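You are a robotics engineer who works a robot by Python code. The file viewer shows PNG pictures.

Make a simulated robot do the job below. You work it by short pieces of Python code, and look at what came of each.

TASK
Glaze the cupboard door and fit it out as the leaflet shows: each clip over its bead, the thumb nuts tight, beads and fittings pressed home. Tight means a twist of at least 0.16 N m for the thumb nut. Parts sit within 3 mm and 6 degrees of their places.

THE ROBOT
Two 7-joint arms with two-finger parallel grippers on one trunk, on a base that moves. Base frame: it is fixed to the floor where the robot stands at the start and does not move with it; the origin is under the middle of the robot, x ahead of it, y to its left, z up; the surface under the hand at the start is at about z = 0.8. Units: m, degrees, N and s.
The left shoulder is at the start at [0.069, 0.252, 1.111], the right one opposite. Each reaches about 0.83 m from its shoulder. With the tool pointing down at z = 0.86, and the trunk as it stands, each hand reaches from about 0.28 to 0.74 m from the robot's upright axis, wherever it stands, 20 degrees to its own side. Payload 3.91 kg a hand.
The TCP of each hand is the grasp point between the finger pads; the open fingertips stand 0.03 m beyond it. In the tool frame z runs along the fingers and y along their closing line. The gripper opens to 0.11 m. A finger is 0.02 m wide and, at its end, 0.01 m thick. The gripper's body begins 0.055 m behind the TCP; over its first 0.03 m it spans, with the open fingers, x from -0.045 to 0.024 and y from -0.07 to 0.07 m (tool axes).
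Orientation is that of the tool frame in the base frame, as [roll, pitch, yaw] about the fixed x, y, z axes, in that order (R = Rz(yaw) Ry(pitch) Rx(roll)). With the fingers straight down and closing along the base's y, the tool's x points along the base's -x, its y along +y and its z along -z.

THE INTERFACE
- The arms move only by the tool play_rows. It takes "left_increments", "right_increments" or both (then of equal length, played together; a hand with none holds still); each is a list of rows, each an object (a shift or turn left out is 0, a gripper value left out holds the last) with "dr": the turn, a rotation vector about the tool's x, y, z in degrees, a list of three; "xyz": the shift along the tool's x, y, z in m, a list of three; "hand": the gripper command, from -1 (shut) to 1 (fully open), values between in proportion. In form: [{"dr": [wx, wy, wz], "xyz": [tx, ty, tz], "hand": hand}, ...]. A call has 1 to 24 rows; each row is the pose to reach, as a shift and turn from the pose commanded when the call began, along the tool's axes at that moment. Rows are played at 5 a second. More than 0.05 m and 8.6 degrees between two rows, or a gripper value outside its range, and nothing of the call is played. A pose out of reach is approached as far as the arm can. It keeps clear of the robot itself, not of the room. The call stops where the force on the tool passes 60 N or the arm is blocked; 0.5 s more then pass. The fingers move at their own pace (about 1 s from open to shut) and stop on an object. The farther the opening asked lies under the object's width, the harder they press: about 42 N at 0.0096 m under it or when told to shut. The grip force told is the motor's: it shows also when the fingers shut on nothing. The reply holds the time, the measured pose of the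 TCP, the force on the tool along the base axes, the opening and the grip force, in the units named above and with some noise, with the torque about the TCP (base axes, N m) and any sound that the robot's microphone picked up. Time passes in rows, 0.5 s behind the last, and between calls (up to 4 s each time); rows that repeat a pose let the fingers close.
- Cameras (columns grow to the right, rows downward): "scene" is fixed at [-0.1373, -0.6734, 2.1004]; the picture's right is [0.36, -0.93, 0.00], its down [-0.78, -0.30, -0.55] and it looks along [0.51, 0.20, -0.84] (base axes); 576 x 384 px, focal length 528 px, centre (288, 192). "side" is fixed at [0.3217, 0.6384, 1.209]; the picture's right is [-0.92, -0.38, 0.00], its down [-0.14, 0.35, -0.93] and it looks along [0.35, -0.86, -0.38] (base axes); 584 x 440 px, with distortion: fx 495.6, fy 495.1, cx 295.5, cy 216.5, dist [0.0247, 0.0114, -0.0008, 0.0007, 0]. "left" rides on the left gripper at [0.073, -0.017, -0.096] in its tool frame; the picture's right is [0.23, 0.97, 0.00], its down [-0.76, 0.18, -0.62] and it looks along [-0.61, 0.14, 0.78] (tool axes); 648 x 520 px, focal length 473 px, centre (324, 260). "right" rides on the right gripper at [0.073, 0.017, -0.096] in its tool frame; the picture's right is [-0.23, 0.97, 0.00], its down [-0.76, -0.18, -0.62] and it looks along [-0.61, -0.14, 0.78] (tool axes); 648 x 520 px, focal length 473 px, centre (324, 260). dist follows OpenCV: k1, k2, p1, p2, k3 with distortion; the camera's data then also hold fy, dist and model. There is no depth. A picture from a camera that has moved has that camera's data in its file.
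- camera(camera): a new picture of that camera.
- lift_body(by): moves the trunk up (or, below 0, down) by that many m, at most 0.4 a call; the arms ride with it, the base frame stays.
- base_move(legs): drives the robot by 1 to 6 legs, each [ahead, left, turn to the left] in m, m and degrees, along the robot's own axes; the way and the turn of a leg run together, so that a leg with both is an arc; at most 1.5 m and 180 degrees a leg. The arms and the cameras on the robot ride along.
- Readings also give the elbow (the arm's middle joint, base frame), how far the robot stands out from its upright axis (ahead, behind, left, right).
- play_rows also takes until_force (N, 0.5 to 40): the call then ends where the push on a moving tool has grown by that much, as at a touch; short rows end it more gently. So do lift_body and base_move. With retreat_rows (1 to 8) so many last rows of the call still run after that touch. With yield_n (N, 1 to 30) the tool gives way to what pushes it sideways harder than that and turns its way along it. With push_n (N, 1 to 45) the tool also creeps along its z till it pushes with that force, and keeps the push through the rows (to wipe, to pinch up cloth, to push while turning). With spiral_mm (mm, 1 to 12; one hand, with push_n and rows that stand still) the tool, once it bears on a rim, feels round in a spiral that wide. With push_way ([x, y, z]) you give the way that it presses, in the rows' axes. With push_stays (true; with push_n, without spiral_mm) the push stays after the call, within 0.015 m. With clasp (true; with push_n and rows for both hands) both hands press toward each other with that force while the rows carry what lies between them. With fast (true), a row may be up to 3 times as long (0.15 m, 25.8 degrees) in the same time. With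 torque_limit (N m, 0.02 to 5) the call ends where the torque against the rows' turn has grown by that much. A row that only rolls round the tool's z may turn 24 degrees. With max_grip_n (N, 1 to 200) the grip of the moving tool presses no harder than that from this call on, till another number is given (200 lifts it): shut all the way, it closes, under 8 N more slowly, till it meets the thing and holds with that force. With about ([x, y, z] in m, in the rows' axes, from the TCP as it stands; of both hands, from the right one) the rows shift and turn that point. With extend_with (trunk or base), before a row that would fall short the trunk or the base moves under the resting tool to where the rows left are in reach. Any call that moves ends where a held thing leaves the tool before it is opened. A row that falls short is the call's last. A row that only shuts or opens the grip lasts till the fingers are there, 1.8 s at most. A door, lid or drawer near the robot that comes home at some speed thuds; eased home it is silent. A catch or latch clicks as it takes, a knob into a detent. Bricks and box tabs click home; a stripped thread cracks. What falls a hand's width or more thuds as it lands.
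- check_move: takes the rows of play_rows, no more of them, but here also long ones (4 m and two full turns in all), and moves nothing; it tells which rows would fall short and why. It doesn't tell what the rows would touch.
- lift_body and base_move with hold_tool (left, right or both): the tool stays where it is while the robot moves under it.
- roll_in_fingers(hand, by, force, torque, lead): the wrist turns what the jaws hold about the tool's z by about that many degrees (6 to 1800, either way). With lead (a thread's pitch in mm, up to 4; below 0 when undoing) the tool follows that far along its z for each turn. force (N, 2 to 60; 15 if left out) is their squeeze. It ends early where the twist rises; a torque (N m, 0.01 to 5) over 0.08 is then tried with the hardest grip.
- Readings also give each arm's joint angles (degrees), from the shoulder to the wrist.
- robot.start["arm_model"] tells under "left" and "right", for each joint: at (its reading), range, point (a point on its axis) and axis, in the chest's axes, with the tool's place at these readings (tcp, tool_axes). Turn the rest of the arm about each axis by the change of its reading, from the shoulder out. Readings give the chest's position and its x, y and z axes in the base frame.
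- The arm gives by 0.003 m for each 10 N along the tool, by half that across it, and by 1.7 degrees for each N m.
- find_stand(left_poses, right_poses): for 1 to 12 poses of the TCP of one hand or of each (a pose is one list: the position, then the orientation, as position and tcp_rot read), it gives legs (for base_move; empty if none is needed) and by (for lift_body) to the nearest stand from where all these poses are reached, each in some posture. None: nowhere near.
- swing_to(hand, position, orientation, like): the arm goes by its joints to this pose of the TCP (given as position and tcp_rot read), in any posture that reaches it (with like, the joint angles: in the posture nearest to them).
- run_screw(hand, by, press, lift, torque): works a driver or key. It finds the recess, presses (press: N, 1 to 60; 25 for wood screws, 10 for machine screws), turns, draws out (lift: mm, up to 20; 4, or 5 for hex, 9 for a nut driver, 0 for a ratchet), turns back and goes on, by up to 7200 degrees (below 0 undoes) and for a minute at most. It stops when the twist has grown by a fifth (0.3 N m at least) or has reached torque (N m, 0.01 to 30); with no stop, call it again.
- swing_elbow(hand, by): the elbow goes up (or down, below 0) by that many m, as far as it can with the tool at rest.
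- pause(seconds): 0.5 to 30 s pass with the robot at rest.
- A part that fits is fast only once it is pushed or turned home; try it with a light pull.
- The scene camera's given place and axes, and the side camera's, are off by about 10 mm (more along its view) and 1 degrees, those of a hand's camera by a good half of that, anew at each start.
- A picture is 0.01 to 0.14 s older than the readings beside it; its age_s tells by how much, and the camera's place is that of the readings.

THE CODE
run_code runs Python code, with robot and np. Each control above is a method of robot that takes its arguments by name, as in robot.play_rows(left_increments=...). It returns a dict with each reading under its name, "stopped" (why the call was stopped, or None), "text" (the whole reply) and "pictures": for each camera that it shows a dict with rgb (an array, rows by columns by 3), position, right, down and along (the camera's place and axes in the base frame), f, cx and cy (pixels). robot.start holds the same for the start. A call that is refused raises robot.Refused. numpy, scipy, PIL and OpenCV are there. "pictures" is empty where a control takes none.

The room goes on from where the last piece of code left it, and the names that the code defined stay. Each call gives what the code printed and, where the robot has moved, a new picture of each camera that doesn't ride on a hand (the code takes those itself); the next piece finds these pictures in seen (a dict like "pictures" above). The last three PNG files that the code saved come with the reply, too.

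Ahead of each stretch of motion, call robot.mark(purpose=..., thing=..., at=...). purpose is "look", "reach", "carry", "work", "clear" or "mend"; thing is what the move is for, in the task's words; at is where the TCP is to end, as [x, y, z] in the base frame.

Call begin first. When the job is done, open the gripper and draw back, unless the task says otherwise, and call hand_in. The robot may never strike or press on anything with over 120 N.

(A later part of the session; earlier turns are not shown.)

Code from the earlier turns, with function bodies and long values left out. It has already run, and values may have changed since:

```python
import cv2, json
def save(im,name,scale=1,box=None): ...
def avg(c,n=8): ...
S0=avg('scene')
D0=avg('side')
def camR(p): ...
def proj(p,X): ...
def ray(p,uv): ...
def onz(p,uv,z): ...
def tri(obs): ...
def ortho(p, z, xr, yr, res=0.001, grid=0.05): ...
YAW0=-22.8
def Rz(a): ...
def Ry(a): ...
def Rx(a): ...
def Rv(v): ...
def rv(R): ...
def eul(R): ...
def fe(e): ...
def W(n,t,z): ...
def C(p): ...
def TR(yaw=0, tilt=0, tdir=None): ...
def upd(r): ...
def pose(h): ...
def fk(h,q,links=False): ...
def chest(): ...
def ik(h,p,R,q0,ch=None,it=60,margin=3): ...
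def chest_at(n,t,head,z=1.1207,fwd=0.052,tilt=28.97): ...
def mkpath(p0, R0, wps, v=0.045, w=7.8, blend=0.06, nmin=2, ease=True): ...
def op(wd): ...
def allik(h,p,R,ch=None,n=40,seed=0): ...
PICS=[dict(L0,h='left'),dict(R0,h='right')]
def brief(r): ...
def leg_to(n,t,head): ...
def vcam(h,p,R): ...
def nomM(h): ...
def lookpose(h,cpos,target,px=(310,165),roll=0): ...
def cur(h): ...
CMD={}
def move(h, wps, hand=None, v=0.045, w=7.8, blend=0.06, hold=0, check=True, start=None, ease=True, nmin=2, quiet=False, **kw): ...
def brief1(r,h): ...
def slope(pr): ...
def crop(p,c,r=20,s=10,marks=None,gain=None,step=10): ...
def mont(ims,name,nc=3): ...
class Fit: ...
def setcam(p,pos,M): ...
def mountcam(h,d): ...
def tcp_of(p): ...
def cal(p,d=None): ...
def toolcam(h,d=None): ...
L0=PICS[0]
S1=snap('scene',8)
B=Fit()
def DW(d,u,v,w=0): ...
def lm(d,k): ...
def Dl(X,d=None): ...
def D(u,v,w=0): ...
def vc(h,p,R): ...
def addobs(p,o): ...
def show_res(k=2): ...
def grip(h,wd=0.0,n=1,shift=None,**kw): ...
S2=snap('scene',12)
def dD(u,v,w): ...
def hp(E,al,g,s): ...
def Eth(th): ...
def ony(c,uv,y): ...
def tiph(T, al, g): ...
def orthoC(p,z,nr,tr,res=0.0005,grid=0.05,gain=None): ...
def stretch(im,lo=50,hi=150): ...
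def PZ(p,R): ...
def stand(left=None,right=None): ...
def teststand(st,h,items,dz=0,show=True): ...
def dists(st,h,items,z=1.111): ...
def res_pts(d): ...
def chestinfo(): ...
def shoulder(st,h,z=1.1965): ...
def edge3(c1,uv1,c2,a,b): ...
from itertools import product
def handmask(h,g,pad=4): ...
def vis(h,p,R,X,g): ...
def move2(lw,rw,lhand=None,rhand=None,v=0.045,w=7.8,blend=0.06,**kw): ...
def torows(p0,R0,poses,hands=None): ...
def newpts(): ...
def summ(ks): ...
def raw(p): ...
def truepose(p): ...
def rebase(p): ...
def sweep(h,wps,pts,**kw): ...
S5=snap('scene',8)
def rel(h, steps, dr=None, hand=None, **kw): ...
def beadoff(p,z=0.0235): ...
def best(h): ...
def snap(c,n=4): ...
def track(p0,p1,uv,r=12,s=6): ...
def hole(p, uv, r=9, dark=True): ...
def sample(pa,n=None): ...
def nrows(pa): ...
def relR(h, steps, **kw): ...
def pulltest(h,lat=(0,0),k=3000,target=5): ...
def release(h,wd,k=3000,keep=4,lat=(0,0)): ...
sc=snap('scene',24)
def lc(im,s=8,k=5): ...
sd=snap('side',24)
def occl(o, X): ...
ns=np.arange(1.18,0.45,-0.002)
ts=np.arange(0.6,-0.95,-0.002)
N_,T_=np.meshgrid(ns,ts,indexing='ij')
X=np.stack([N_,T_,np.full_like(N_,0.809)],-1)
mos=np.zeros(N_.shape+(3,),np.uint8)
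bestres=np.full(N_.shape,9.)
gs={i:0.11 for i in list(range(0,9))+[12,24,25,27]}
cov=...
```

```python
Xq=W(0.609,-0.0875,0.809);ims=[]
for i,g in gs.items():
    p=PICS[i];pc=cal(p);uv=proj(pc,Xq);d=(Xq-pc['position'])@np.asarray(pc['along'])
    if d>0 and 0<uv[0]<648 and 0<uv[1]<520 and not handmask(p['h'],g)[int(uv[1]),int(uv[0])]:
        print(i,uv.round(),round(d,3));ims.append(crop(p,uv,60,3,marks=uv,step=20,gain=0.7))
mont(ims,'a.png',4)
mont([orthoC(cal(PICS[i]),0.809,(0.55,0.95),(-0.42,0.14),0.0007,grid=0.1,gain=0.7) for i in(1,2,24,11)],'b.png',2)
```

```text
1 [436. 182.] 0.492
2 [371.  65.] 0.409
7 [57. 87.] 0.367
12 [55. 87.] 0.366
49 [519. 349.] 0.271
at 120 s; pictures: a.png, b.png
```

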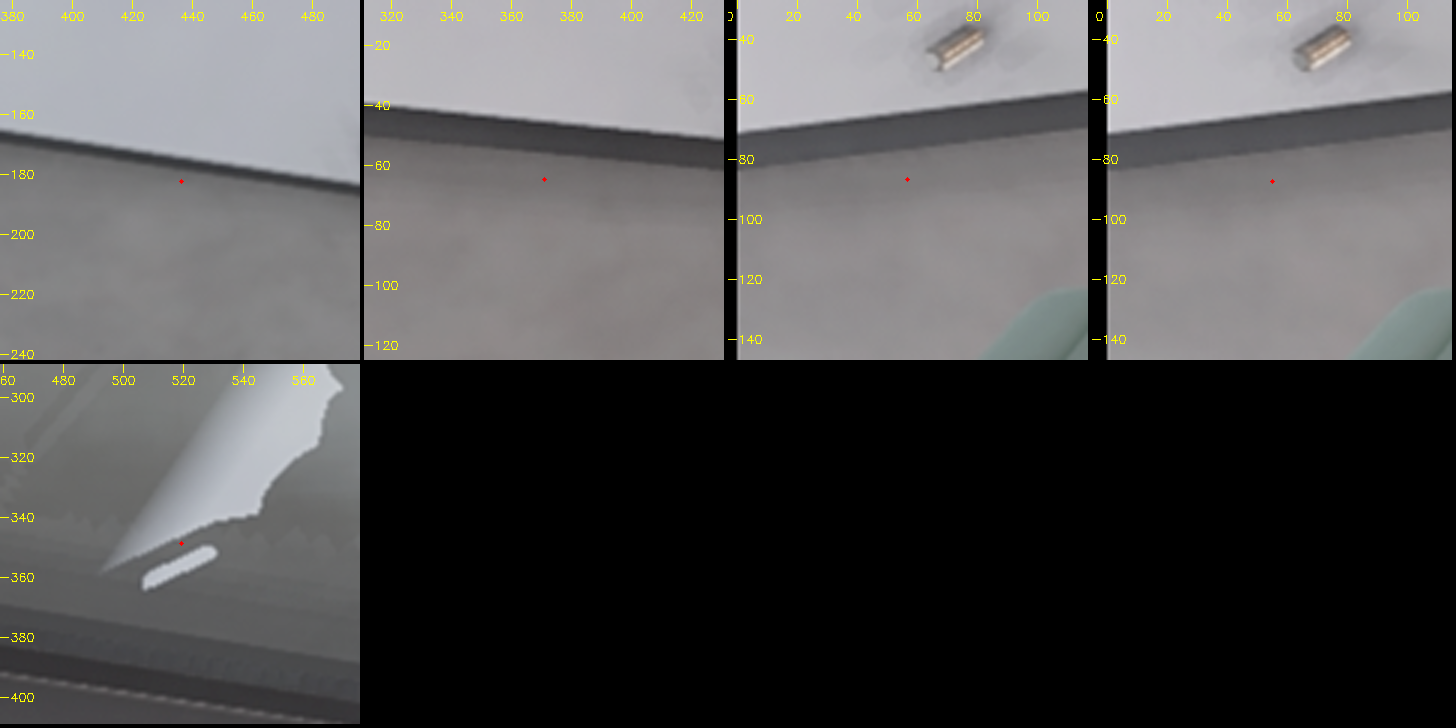

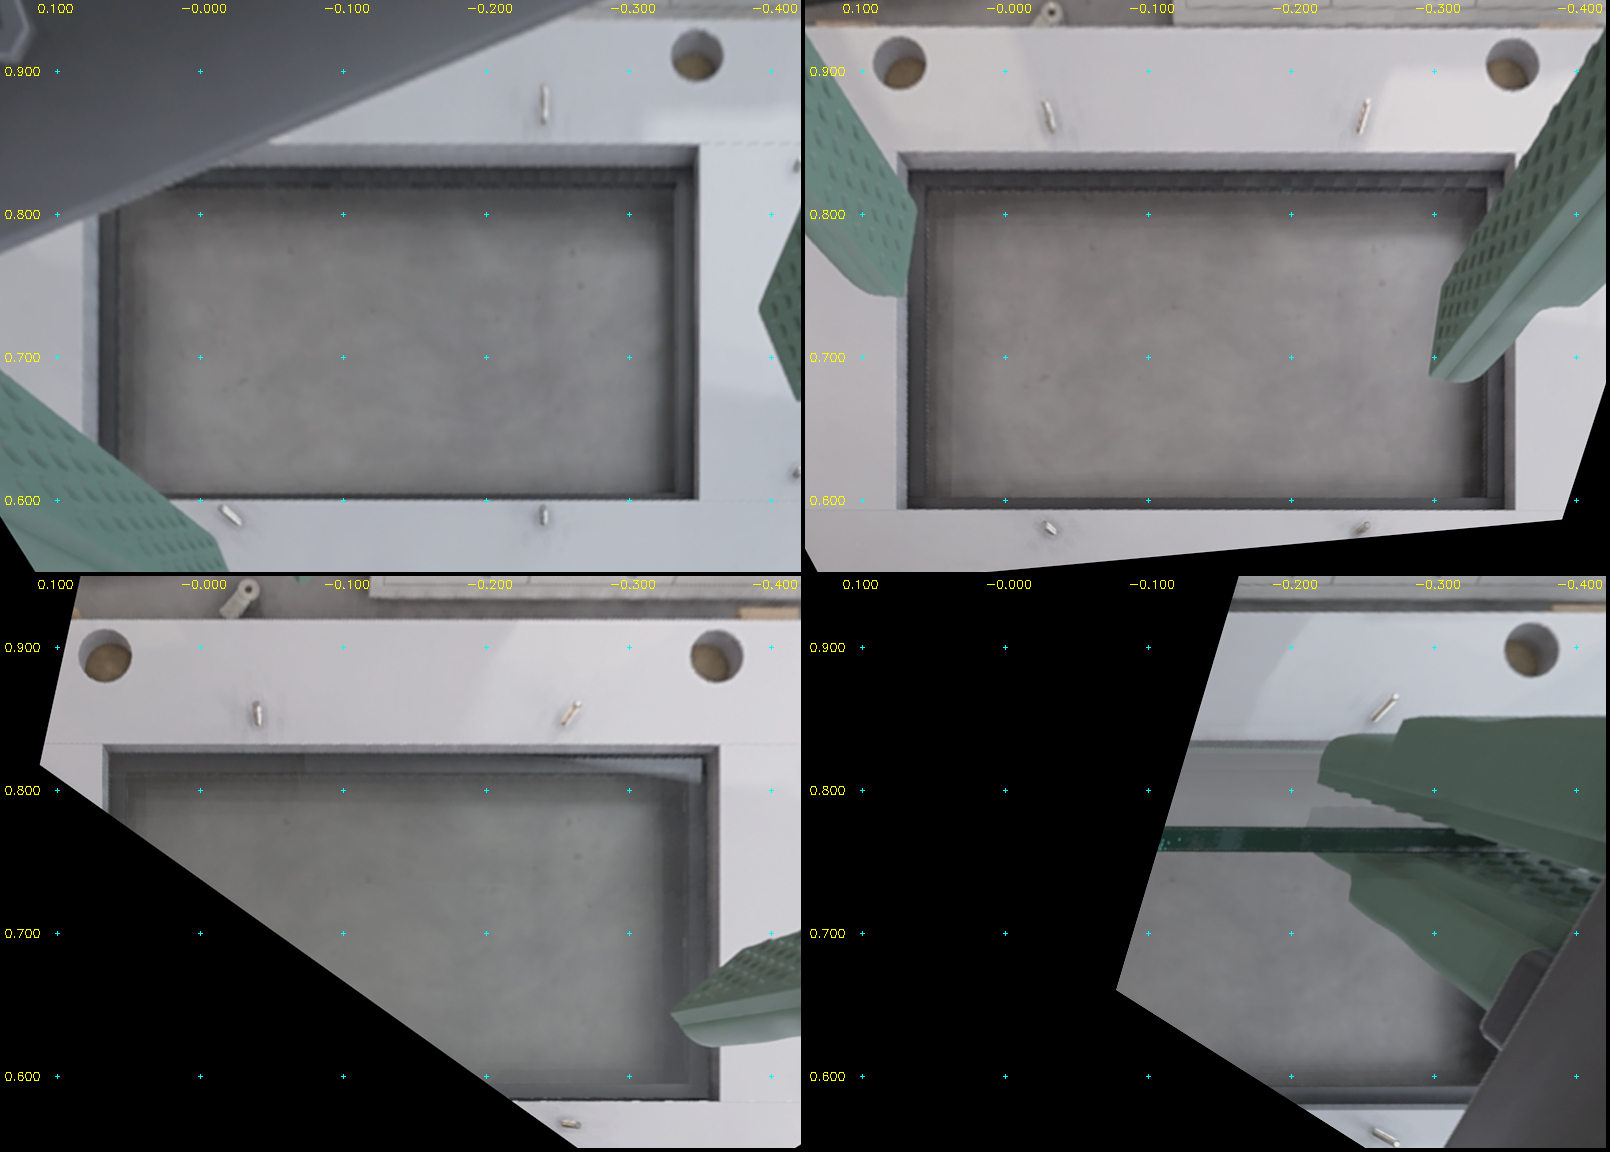

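```python
mont([cv2.resize(x['rgb'][0:190,0:260],None,fx=3.5,fy=3.5,interpolation=cv2.INTER_CUBIC) for x in(S0,S1,S5,sc)],'a.png',2)
mont([cv2.resize(np.clip(x['rgb'][180:384,130:400]*1.4,0,255).astype(np.uint8),None,fx=3.5,fy=3.5,interpolation=cv2.INTER_CUBIC) for x in(S0,S1,S2,sc)],'b.png',2)
save(np.clip(sd['rgb'][130:200,180:300].astype(float)*2.0,0,255).astype(np.uint8),'c.png',12)
```

```text
at 120 s; pictures: a.png, b.png, c.png
```

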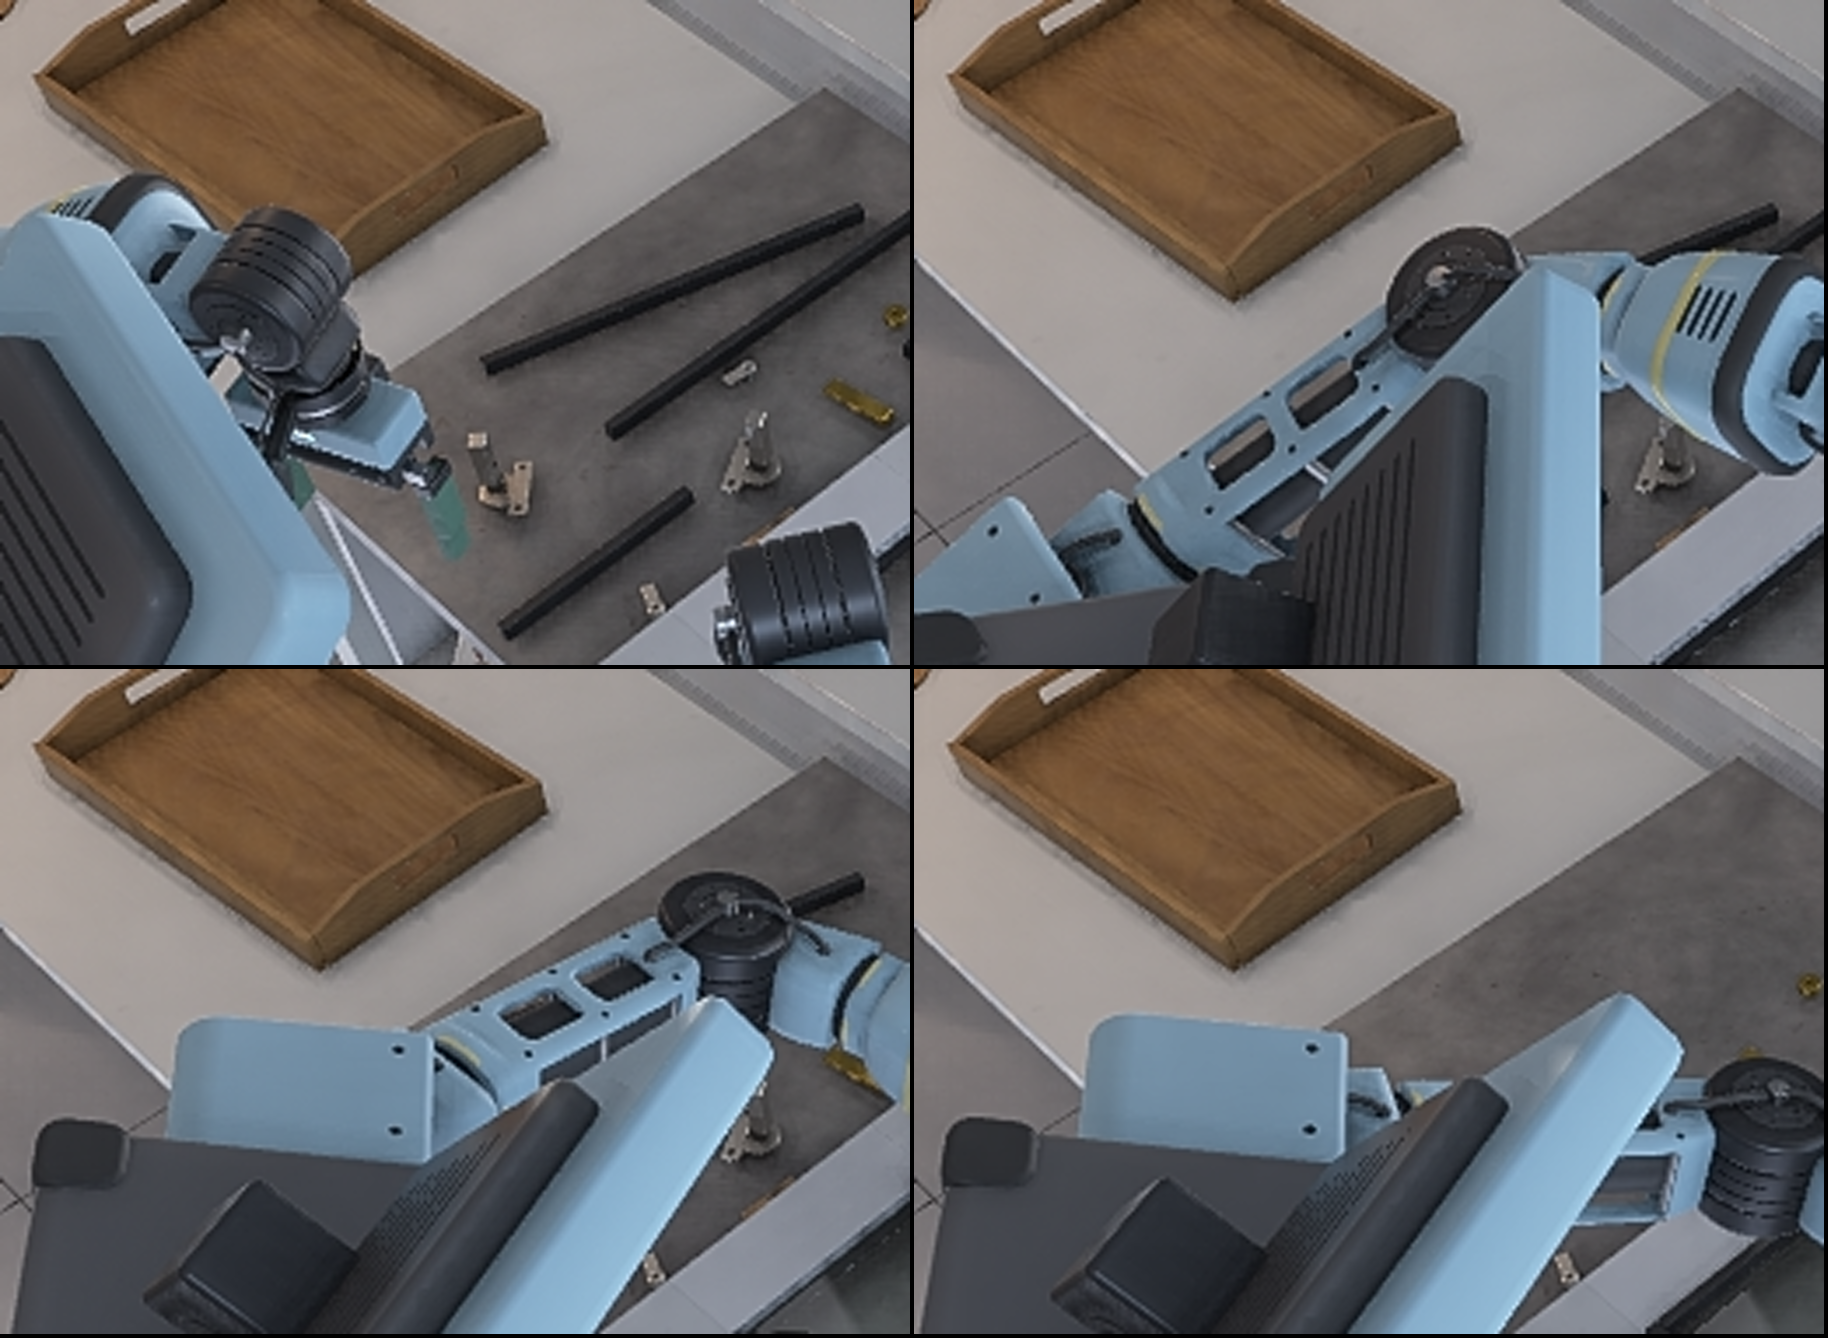

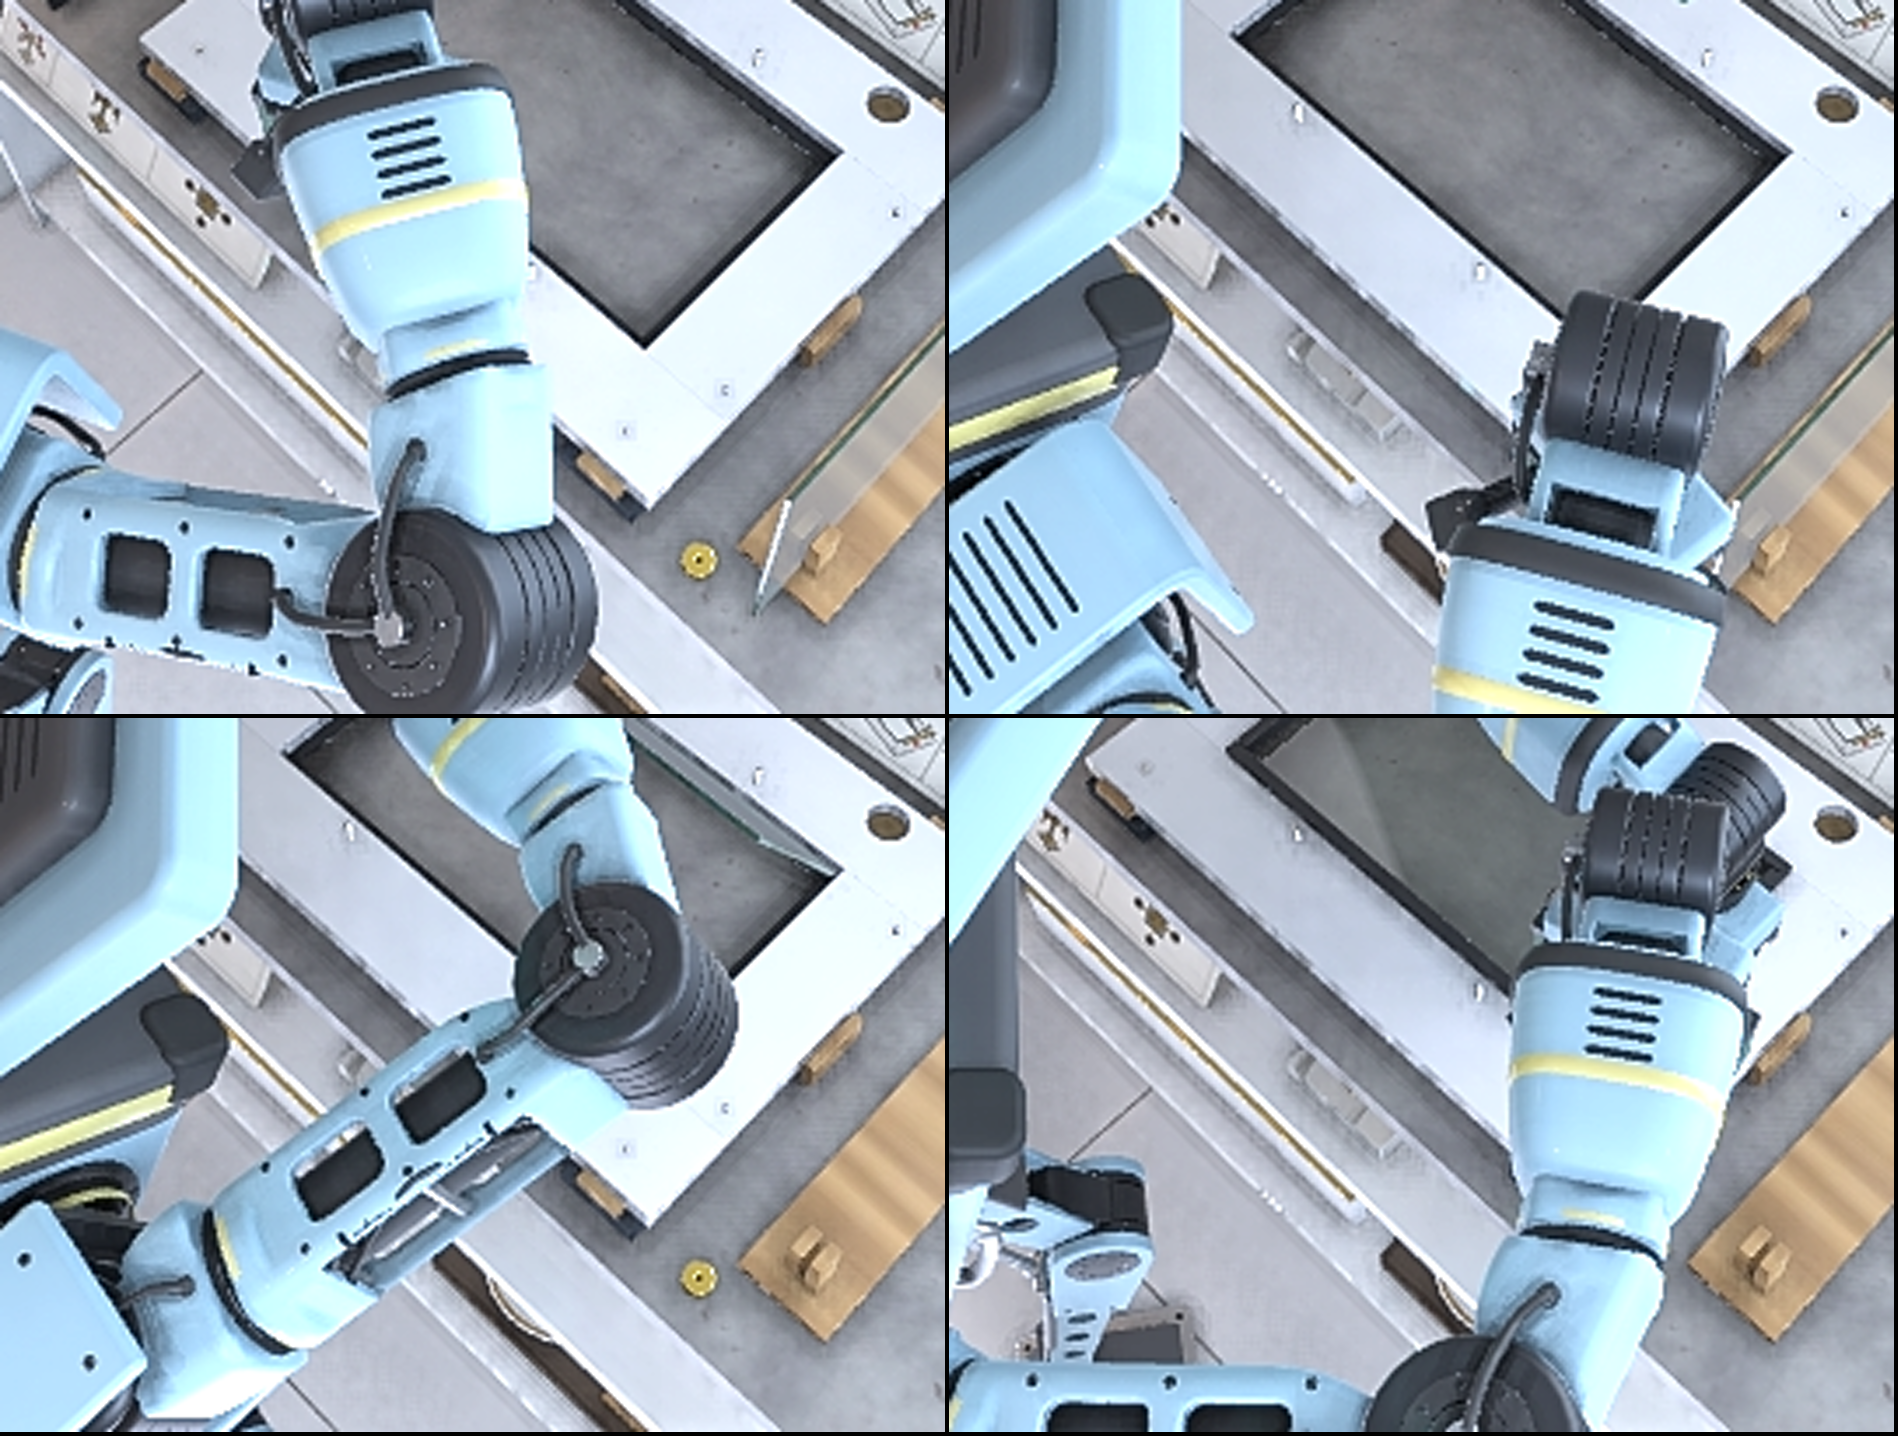

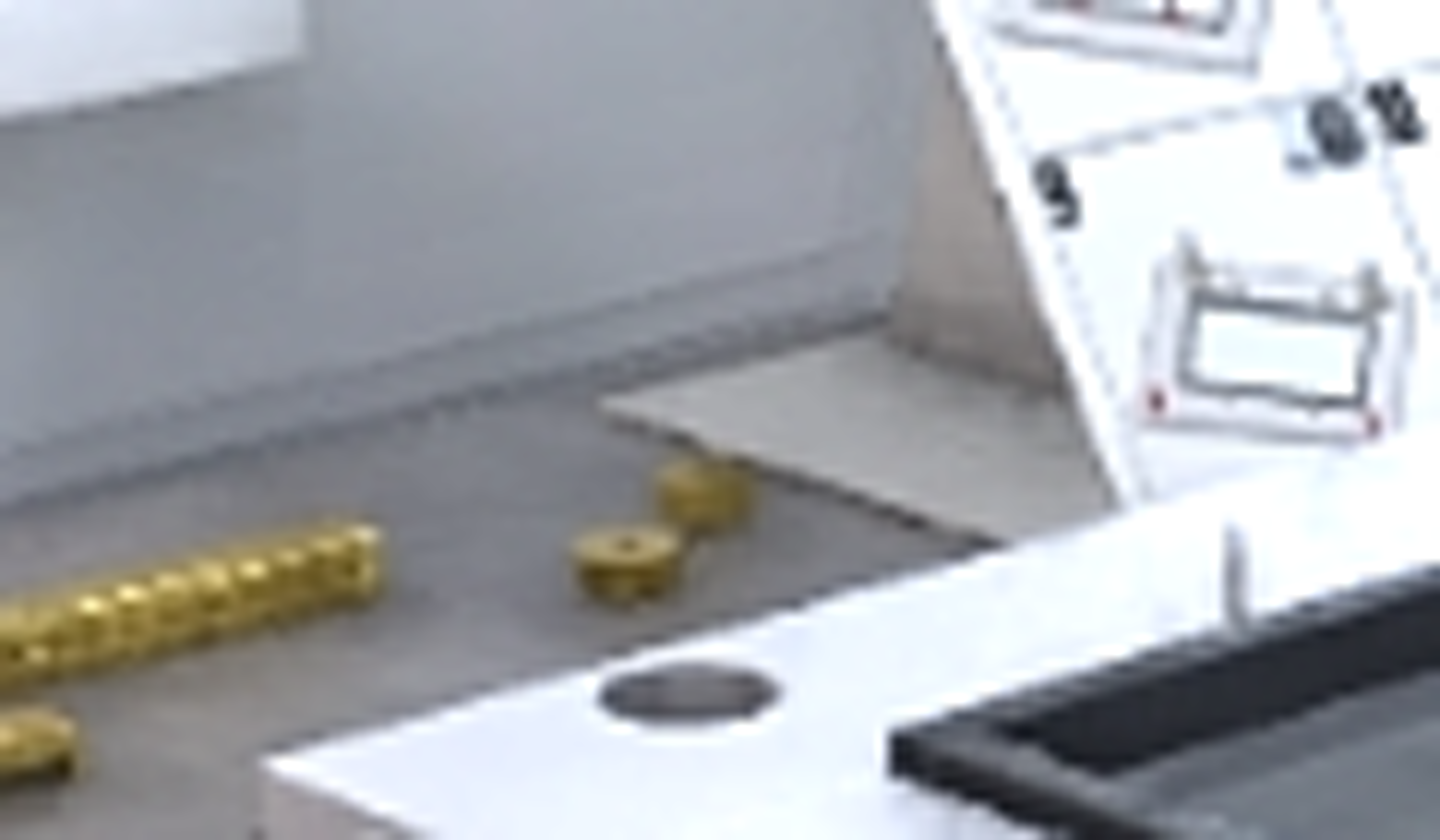

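```python
Rl=TR(90,28,-90);pl=W(0.885,-0.215,1.01)
for g in(0.028,0.06,0.1):
    print(g,vis('left',pl,Rl,[W(0.91,t,0.809) for t in np.arange(-0.40,-0.05,0.04)],g))
wps=[(W(0.705,-0.333,0.91),TR(0)),(pl,Rl)]
sweep('left',wps,[(0,0,0.03),(0.106,-0.02,-0.11),(0.024,-0.07,-0.055),(-0.045,-0.07,-0.055)])
print(np.linalg.norm(C(pl-Rl[:,2]*0.19)-np.array([0.369,0.117,1.197])))
```

```text
0.028 [(309, -109, False), (296, -38, False), (283, 29, True), (271, 94, True), (259, 156, False), (248, 215, False), (238, 272, False), (228, 327, False), (218, 379, False)]
0.06 [(309, -109, False), (296, -38, False), (283, 29, True), (271, 94, True), (259, 156, True), (248, 215, True), (238, 272, True), (228, 327, True), (218, 379, False)]
0.1 [(309, -109, False), (296, -38, False), (283, 29, True), (271, 94, True), (259, 156, True), (248, 215, True), (238, 272, True), (228, 327, True), (218, 379, False)]
0.67 [[0.704, -0.333, 0.865], [0.598, -0.354, 1.005], [0.68, -0.403, 0.95], [0.749, -0.403, 0.95]]
1.08 [[0.719, -0.324, 0.887], [0.621, -0.353, 1.032], [0.707, -0.394, 0.975], [0.775, -0.385, 0.973]]
1.17 [[0.733, -0.316, 0.897], [0.644, -0.351, 1.045], [0.733, -0.383, 0.987], [0.799, -0.366, 0.982]]
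1.25 [[0.747, -0.307, 0.905], [0.668, -0.349, 1.057], [0.758, -0.371, 0.997], [0.822, -0.346, 0.99]]
1.33 [[0.762, -0.299, 0.914], [0.692, -0.345, 1.069], [0.783, -0.358, 1.007], [0.843, -0.325, 0.997]]
1.41 [[0.776, -0.29, 0.922], [0.718, -0.34, 1.081], [0.808, -0.343, 1.016], [0.862, -0.303, 1.003]]
1.49 [[0.791, -0.282, 0.93], [0.744, -0.333, 1.093], [0.831, -0.327, 1.025], [0.88, -0.281, 1.009]]
1.58 [[0.806, -0.273, 0.939], [0.77, -0.325, 1.104], [0.854, -0.31, 1.034], [0.897, -0.259, 1.014]]
1.66 [[0.821, -0.265, 0.948], [0.797, -0.315, 1.116], [0.877, -0.292, 1.042], [0.911, -0.237, 1.02]]
1.74 [[0.836, -0.256, 0.956], [0.824, -0.303, 1.126], [0.897, -0.273, 1.049], [0.924, -0.215, 1.024]]
1.82 [[0.851, -0.248, 0.965], [0.85, -0.29, 1.137], [0.917, -0.254, 1.056], [0.936, -0.193, 1.029]]
1.91 [[0.867, -0.239, 0.974], [0.876, -0.275, 1.146], [0.936, -0.234, 1.063], [0.946, -0.172, 1.033]]
1.96 [[0.878, -0.233, 0.98], [0.894, -0.264, 1.153], [0.948, -0.22, 1.067], [0.952, -0.158, 1.036]]
1.99 [[0.883, -0.23, 0.983], [0.903, -0.259, 1.156], [0.953, -0.212, 1.069], [0.954, -0.151, 1.037]]
2.0 [[0.885, -0.229, 0.984], [0.905, -0.257, 1.157], [0.955, -0.21, 1.07], [0.955, -0.149, 1.037]]
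0.5705946123916495
at 120 s; pictures: none, as the robot has not moved
```

```python
pl=W(0.885,-0.235,1.01)
robot.mark(purpose='look',thing='clip',at=[float(x) for x in pl])
r=move('left',[(W(0.705,-0.333,0.91),TR(0)),(pl,Rl)],hand=[(1.0,0.055)])
L27=snap('left');save(np.clip(L27['rgb']*1.3,0,255).astype(np.uint8),'a.png',2)
```

```text
t 123.0 stopped: None | left C [ 0.8851 -0.2358  1.0098] rot [179.9, -28.1, -112.7] F(C) [ 0.2 -0.9  0.1] T(C) [0.04 0.02 0.01] open 0.0554 0.1 q [94.5, 37.9, -62.2, 62.2, -94.3, 76.1, -33.2] chest [0.1569, -0.1451, 1.2025]
  > left joints allow a turn about the tool's z of: [130.0, -200.0]
at 123 s; pictures: scene, side, a.png
```

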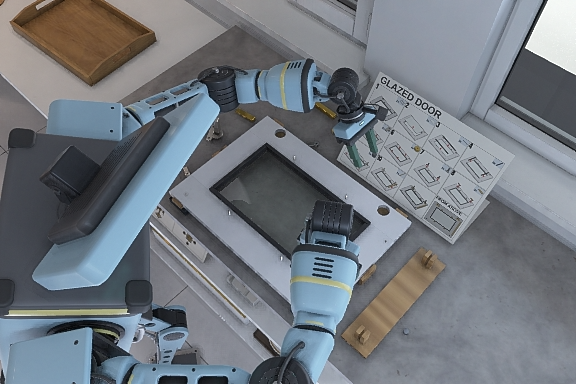

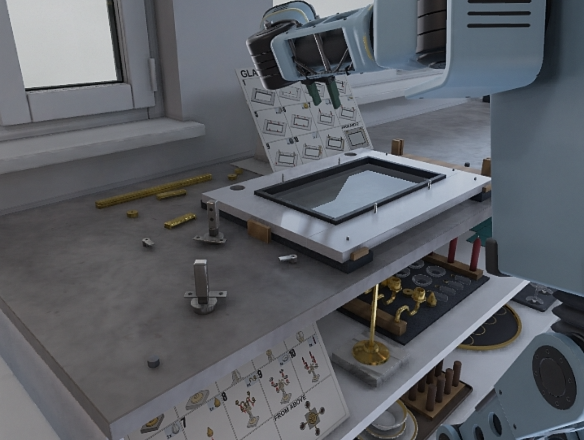

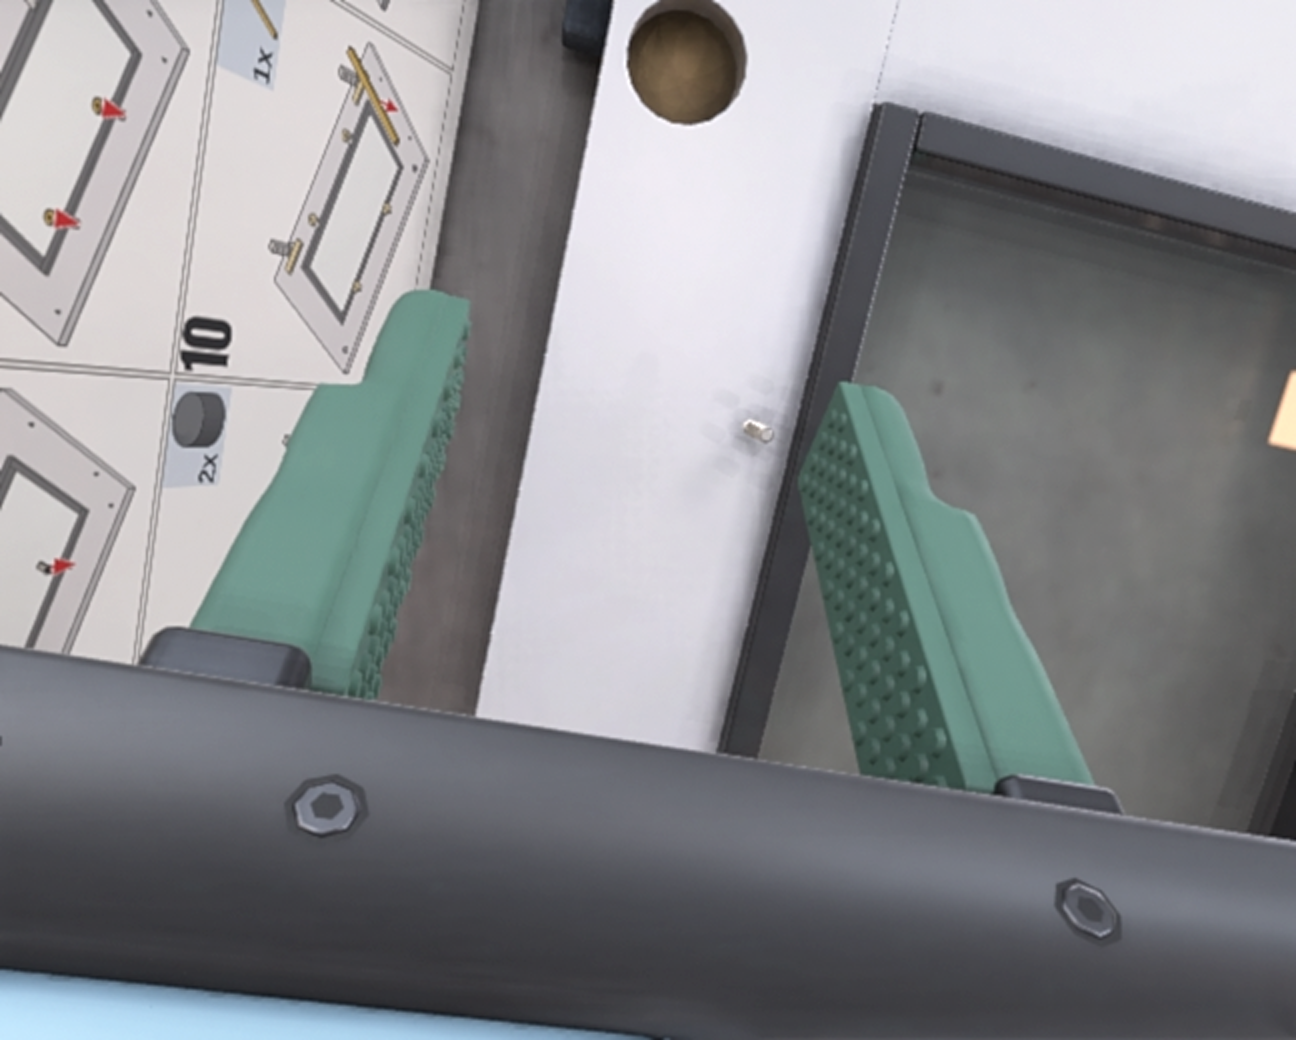

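```python
for i,uv in((24,(531.2,190.2)),(2,(373.3,331.5)),(30,(6,281))):
    print(i,[C(onz(cal(PICS[i]),uv,z)).round(4) for z in(0.809,0.811)])
print('tip',C(onz(cal(PICS[30]),(57.5,305),0.81)),C(onz(cal(PICS[30]),(43.5,315),0.81)),C(onz(cal(PICS[30]),(22,283.5),0.81)))
X,e=tri([(cal(PICS[24]),(531.2,190.2)),(cal(PICS[2]),(373.3,331.5)),(cal(PICS[30]),(6,281))]);print(C(X),e)
def leafd(P_):
    # distance of counter-frame points from the leaflet board
    P_=np.atleast_2d(P_);a=np.array([0.93,0.81]);b=np.array([1.094,1.06]);q=P_[:,[0,2]]
    s=np.clip((q-a)@(b-a)/((b-a)@(b-a)),0,1);d=np.linalg.norm(q-a-s[:,None]*(b-a),axis=1)
    return np.hypot(d,np.maximum(0,np.maximum(P_[:,1]+0.119,-0.54-P_[:,1])))
HP={h:np.array([[x,y,z] for x in(-0.045,0.024) for y in(-0.07,0,0.07) for z in(-0.055,-0.085,-0.11)]+[[0.084+x,s*0.0195+y,-0.11+z] for x,y,z in product((-0.02,0.022),(-0.018,0.018),(-0.022,0.022))]+[[0.045*np.cos(a),0.045*np.sin(a),z] for a in np.arange(0,6.28,0.5) for z in(-0.13,-0.16,-0.2,-0.24)]) for h,s in(('left',-1),('right',1))}
def silld(P_):
    P_=np.atleast_2d(P_);d=np.sqrt(np.maximum(0,1.122-P_[:,0])**2+np.maximum(0,-0.03-P_[:,1])**2+np.maximum(0,np.maximum(0.897-P_[:,2],P_[:,2]-0.93))**2)
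    return np.minimum(d,1.16-P_[:,0])
def clr(h,wps,start=None,**kw):
    o=[]
    for p,R,s in sample(mkpath(*(start or CMD[h]),wps,**kw)):
        P_=(p+HP[h]@R.T)@Rz(YAW0);o.append((round(s,2),round(float(leafd(P_).min()),3),round(float(silld(P_).min()),3)))
    print('min leaflet',min(o,key=lambda x:x[1])[:2],'min sill/wall',min(o,key=lambda x:x[2])[::2],'rows',len(o))
wps=[(W(0.915,-0.05,0.95),TR(128,6,-90)),(W(0.935,-0.038,0.862),TR(142))]
clr('left',wps)
print(vis('left',*wps[-1],[W(0.935,-0.038,0.81),W(0.917,-0.023,0.81)],0.026))
```

```text
24 [array([ 0.9408, -0.0339,  0.809 ]), array([ 0.9392, -0.034 ,  0.811 ])]
2 [array([ 0.9413, -0.0328,  0.809 ]), array([ 0.9392, -0.0333,  0.811 ])]
30 [array([ 0.9415, -0.0284,  0.809 ]), array([ 0.9402, -0.0305,  0.811 ])]
tip [ 0.9181 -0.0182  0.81  ] [ 0.926  -0.0089  0.81  ] [ 0.9335 -0.0295  0.81  ]
[ 0.9376 -0.0339  0.8134] [array([0.3, 0. ]), array([-0.1,  0.5]), array([ 1.9, -0.9])]
min leaflet (np.float64(1.95), 0.017) min sill/wall (np.float64(2.0), 0.094) rows 10
[(322, 165, True), (306, 219, True)]
at 123 s; pictures: none, as the robot has not moved
```

```python
wps=[(W(0.918,-0.045,0.945),TR(128,6,-90)),(W(0.9385,-0.034,0.858),TR(141))]
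clr('left',wps)
robot.mark(purpose='reach',thing='clip',at=[float(x) for x in W(0.9385,-0.034,0.832)])
r=move('left',wps,hand=0.026)
L28=snap('left');save(np.clip(L28['rgb']*1.5,0,255).astype(np.uint8),'a.png',2)
```

```text
min leaflet (np.float64(1.95), 0.019) min sill/wall (np.float64(2.0), 0.089) rows 10
t 125.3 stopped: None | left C [ 0.9384 -0.0336  0.8565] rot [179.9, -0.1, -61.7] F(C) [-0.5 -1.2  0.1] T(C) [ 0.01  0.04 -0.01] open 0.0264 0.1 q [86.1, 44.7, -70.0, 49.2, -104.2, 80.9, 1.2] chest [0.1571, -0.145, 1.2025]
  > left joints allow a turn about the tool's z of: [170.0, -170.0]
at 125 s; pictures: scene, side, a.png
```

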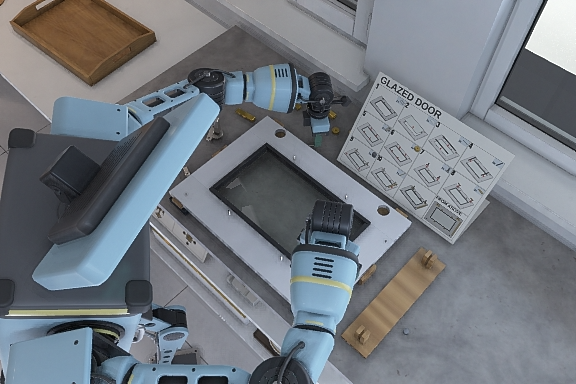

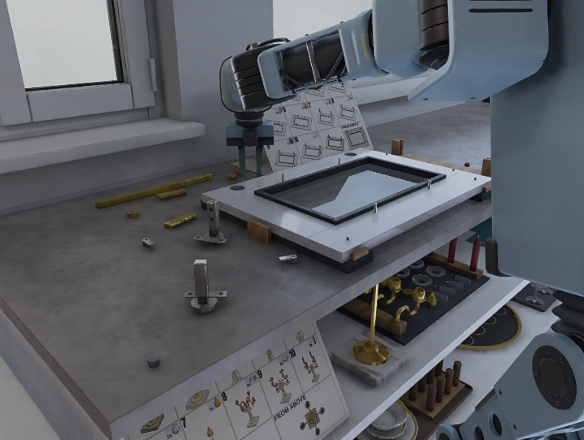

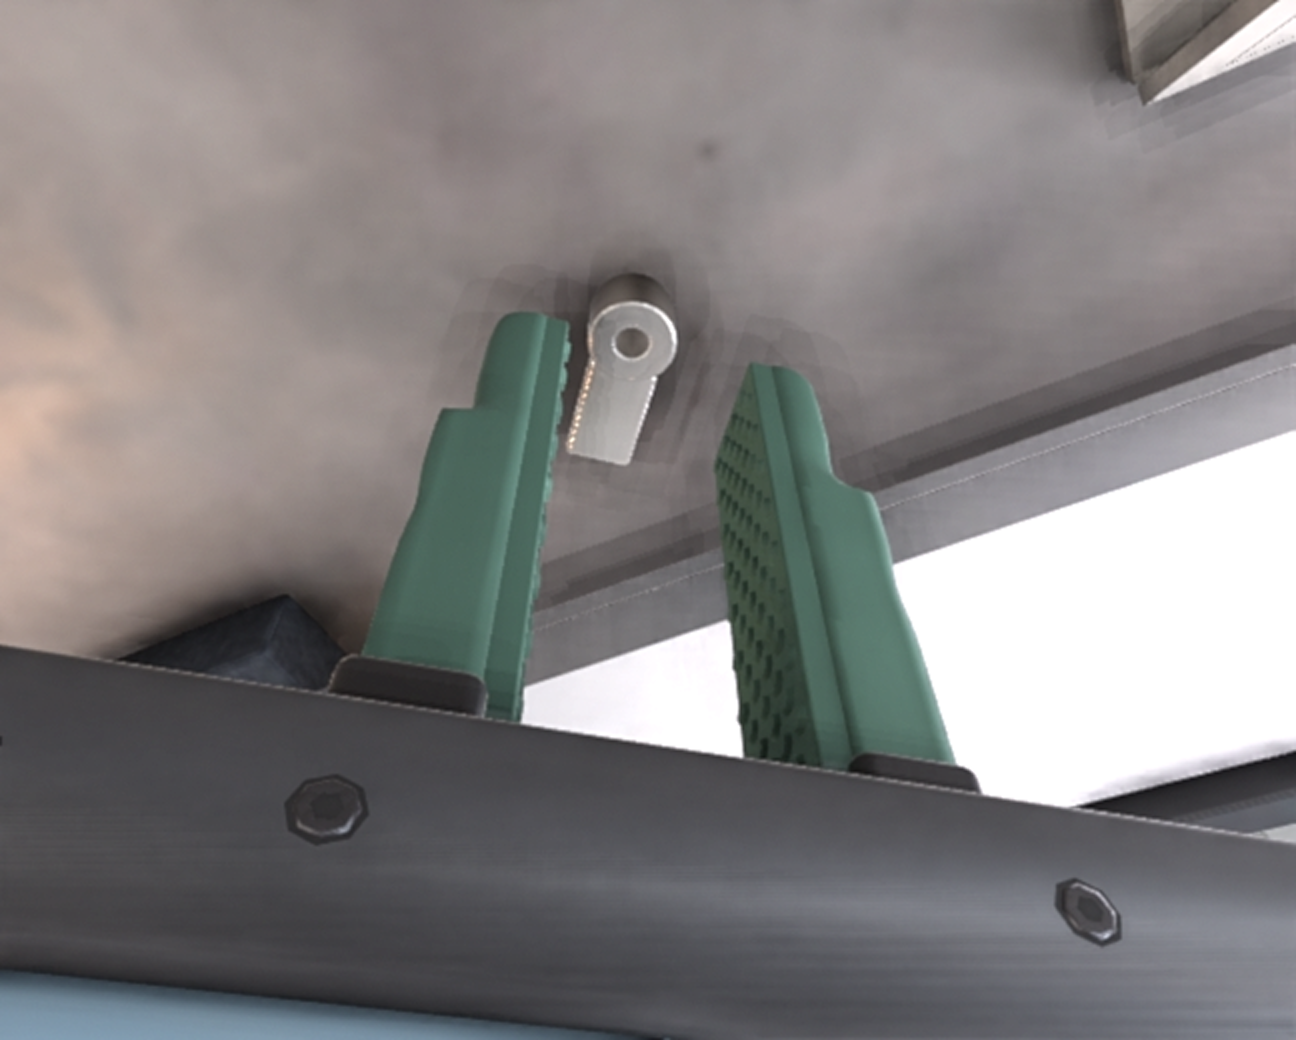

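```python
def tpt(p,uv,z): return onz(toolcam(p['h']),uv,z)
def orthoT(p,z,xr=(-0.03,0.02),yr=(-0.02,0.02),res=0.00006,circles=(),gain=None,grid=0.005):
    xs=np.arange(xr[1],xr[0],-res);ys=np.arange(yr[0],yr[1],res);X_,Y_=np.meshgrid(xs,ys,indexing='ij')
    uv=proj(toolcam(p['h']),np.stack([X_,Y_,np.full_like(X_,z)],-1)).astype(np.float32)
    im=cv2.remap(p['rgb'],uv[...,0]-0.5,uv[...,1]-0.5,cv2.INTER_CUBIC)
    if gain=='auto':
        a=im.astype(float);lo,hi=np.percentile(a,0.5),np.percentile(a,99.5);im=np.clip((a-lo)/(hi-lo)*255,0,255).astype(np.uint8)
    elif gain: im=(255*(im/255.)**gain).astype(np.uint8)
    f=lambda x,y:(int(round((y-yr[0])/res)),int(round((xr[1]-x)/res)))
    for x in np.arange(np.ceil(xr[0]/grid)*grid,xr[1],grid):
        cv2.putText(im,'%.0f'%(x*1000),(2,f(x,0)[1]+4),0,0.4,(255,255,0),1)
        for y in np.arange(np.ceil(yr[0]/grid)*grid,yr[1],grid): cv2.drawMarker(im,f(x,y),(0,255,255),cv2.MARKER_CROSS,5,1)
    for y in np.arange(np.ceil(yr[0]/grid)*grid,yr[1],grid): cv2.putText(im,'%.0f'%(y*1000),(f(0,y)[0]-8,12),0,0.4,(255,255,0),1)
    for x,y,r_ in circles: cv2.circle(im,f(x,y),int(round(r_/res)),(255,0,0),1)
    return im
uv,r_=hole(L28,(315.5,171.5),9);print(uv,r_,C(L28['tcp'][0]))
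zt=L28['tcp'][0][2]-0.811;hp=tpt(L28,uv,zt);print(hp,zt)
addobs(L28,{'c3':tuple(uv)});addobs(PICS[24],{'c3':(531.2,190.2)});addobs(PICS[2],{'c3':(373.3,331.5)});addobs(PICS[30],{'c3':(6,281)});newpts();B.solve(res_pts);show_res(4);print(C(B.v['c3']))
mont([orthoT(L28,zt,circles=[(hp[0],hp[1],0.007),(hp[0],hp[1],0.0025)],gain='auto'),orthoT(L28,zt+0.011,circles=[(hp[0],hp[1],0.007)],gain='auto')],'a.png',2)
```

```text
[316.0233 171.2503] 7.229281045705799 [ 0.9381 -0.0332  0.8562]
[ 0.0007 -0.0024  0.0452] 0.04516230893414119
69 {'c3': [0.1, 0.0]} [-0.0007 -0.0003  0.0001 -0.0035  0.0071 -0.0001]
24 {'c3': [0.2, -0.1]} [ 0.0003  0.0005  0.0001  0.0407 -0.0285  0.0368]
2 {'c3': [0.3, 0.2]} [ 0.0001  0.0006  0.0009 -0.0005 -0.121   0.0191]
30 {'c3': [-0.0, -0.2]} [-0.0001 -0.0007 -0.0006 -0.0199  0.0248 -0.0276]
[ 0.9398 -0.0325  0.8112]
at 125 s; pictures: a.png
```

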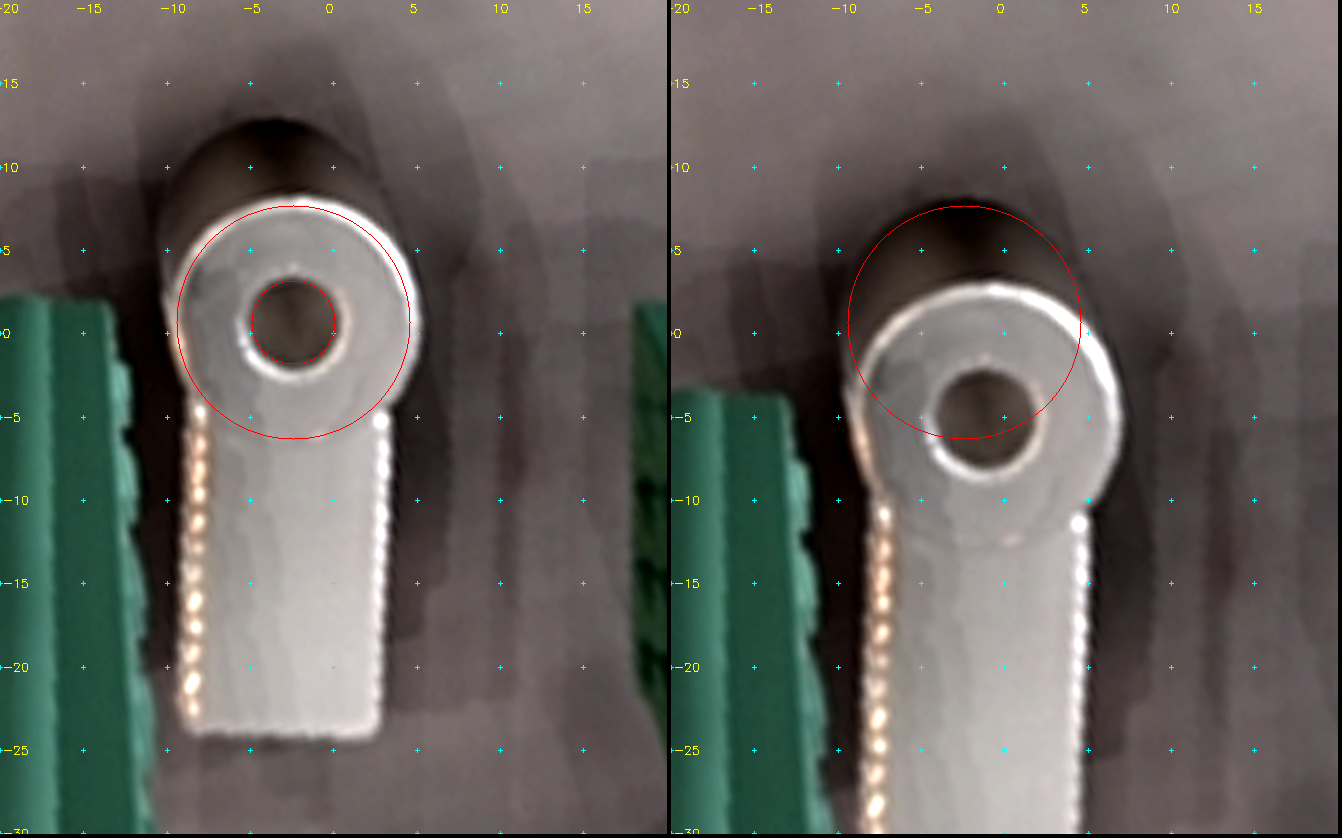

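```python
p0,R0=best('left');CMD['left']=(p0,R0)
tg=p0+R0@np.array([hp[0],hp[1],0]);tg[2]=0.8328
r=move('left',[(tg,TR(139.5))],nmin=3)
r=grip('left',0.0,n=1,max_grip_n=25)
L29=snap('left');mont([orthoT(L29,L29['tcp'][0][2]-0.811,gain='auto'),crop(L29,(345,250),80,5)],'a.png',2)
```

```text
t 126.2 stopped: None | left C [ 0.9408 -0.0319  0.8329] rot [179.7, 0.0, -63.4] F(C) [ 0.6 -0.3 -0.5] T(C) [ 0.01 -0.01 -0.05] open 0.0264 0.0 q [84.8, 42.4, -70.3, 44.2, -104.2, 78.4, -3.0] chest [0.157, -0.1451, 1.2025]
  > left joints allow a turn about the tool's z of: [170.0, -170.0]
t 127.2 stopped: None | left C [ 0.9407 -0.032   0.8328] rot [179.8, 0.0, -63.5] F(C) [ 0.5 -0.5  0.5] T(C) [-0.   -0.02 -0.01] open 0.0139 23.5 q [84.8, 42.4, -70.3, 44.3, -104.2, 78.4, -3.0] chest [0.157, -0.145, 1.2025]
  > left joints allow a turn about the tool's z of: [170.0, -170.0]
at 127 s; pictures: scene, side, a.png
```

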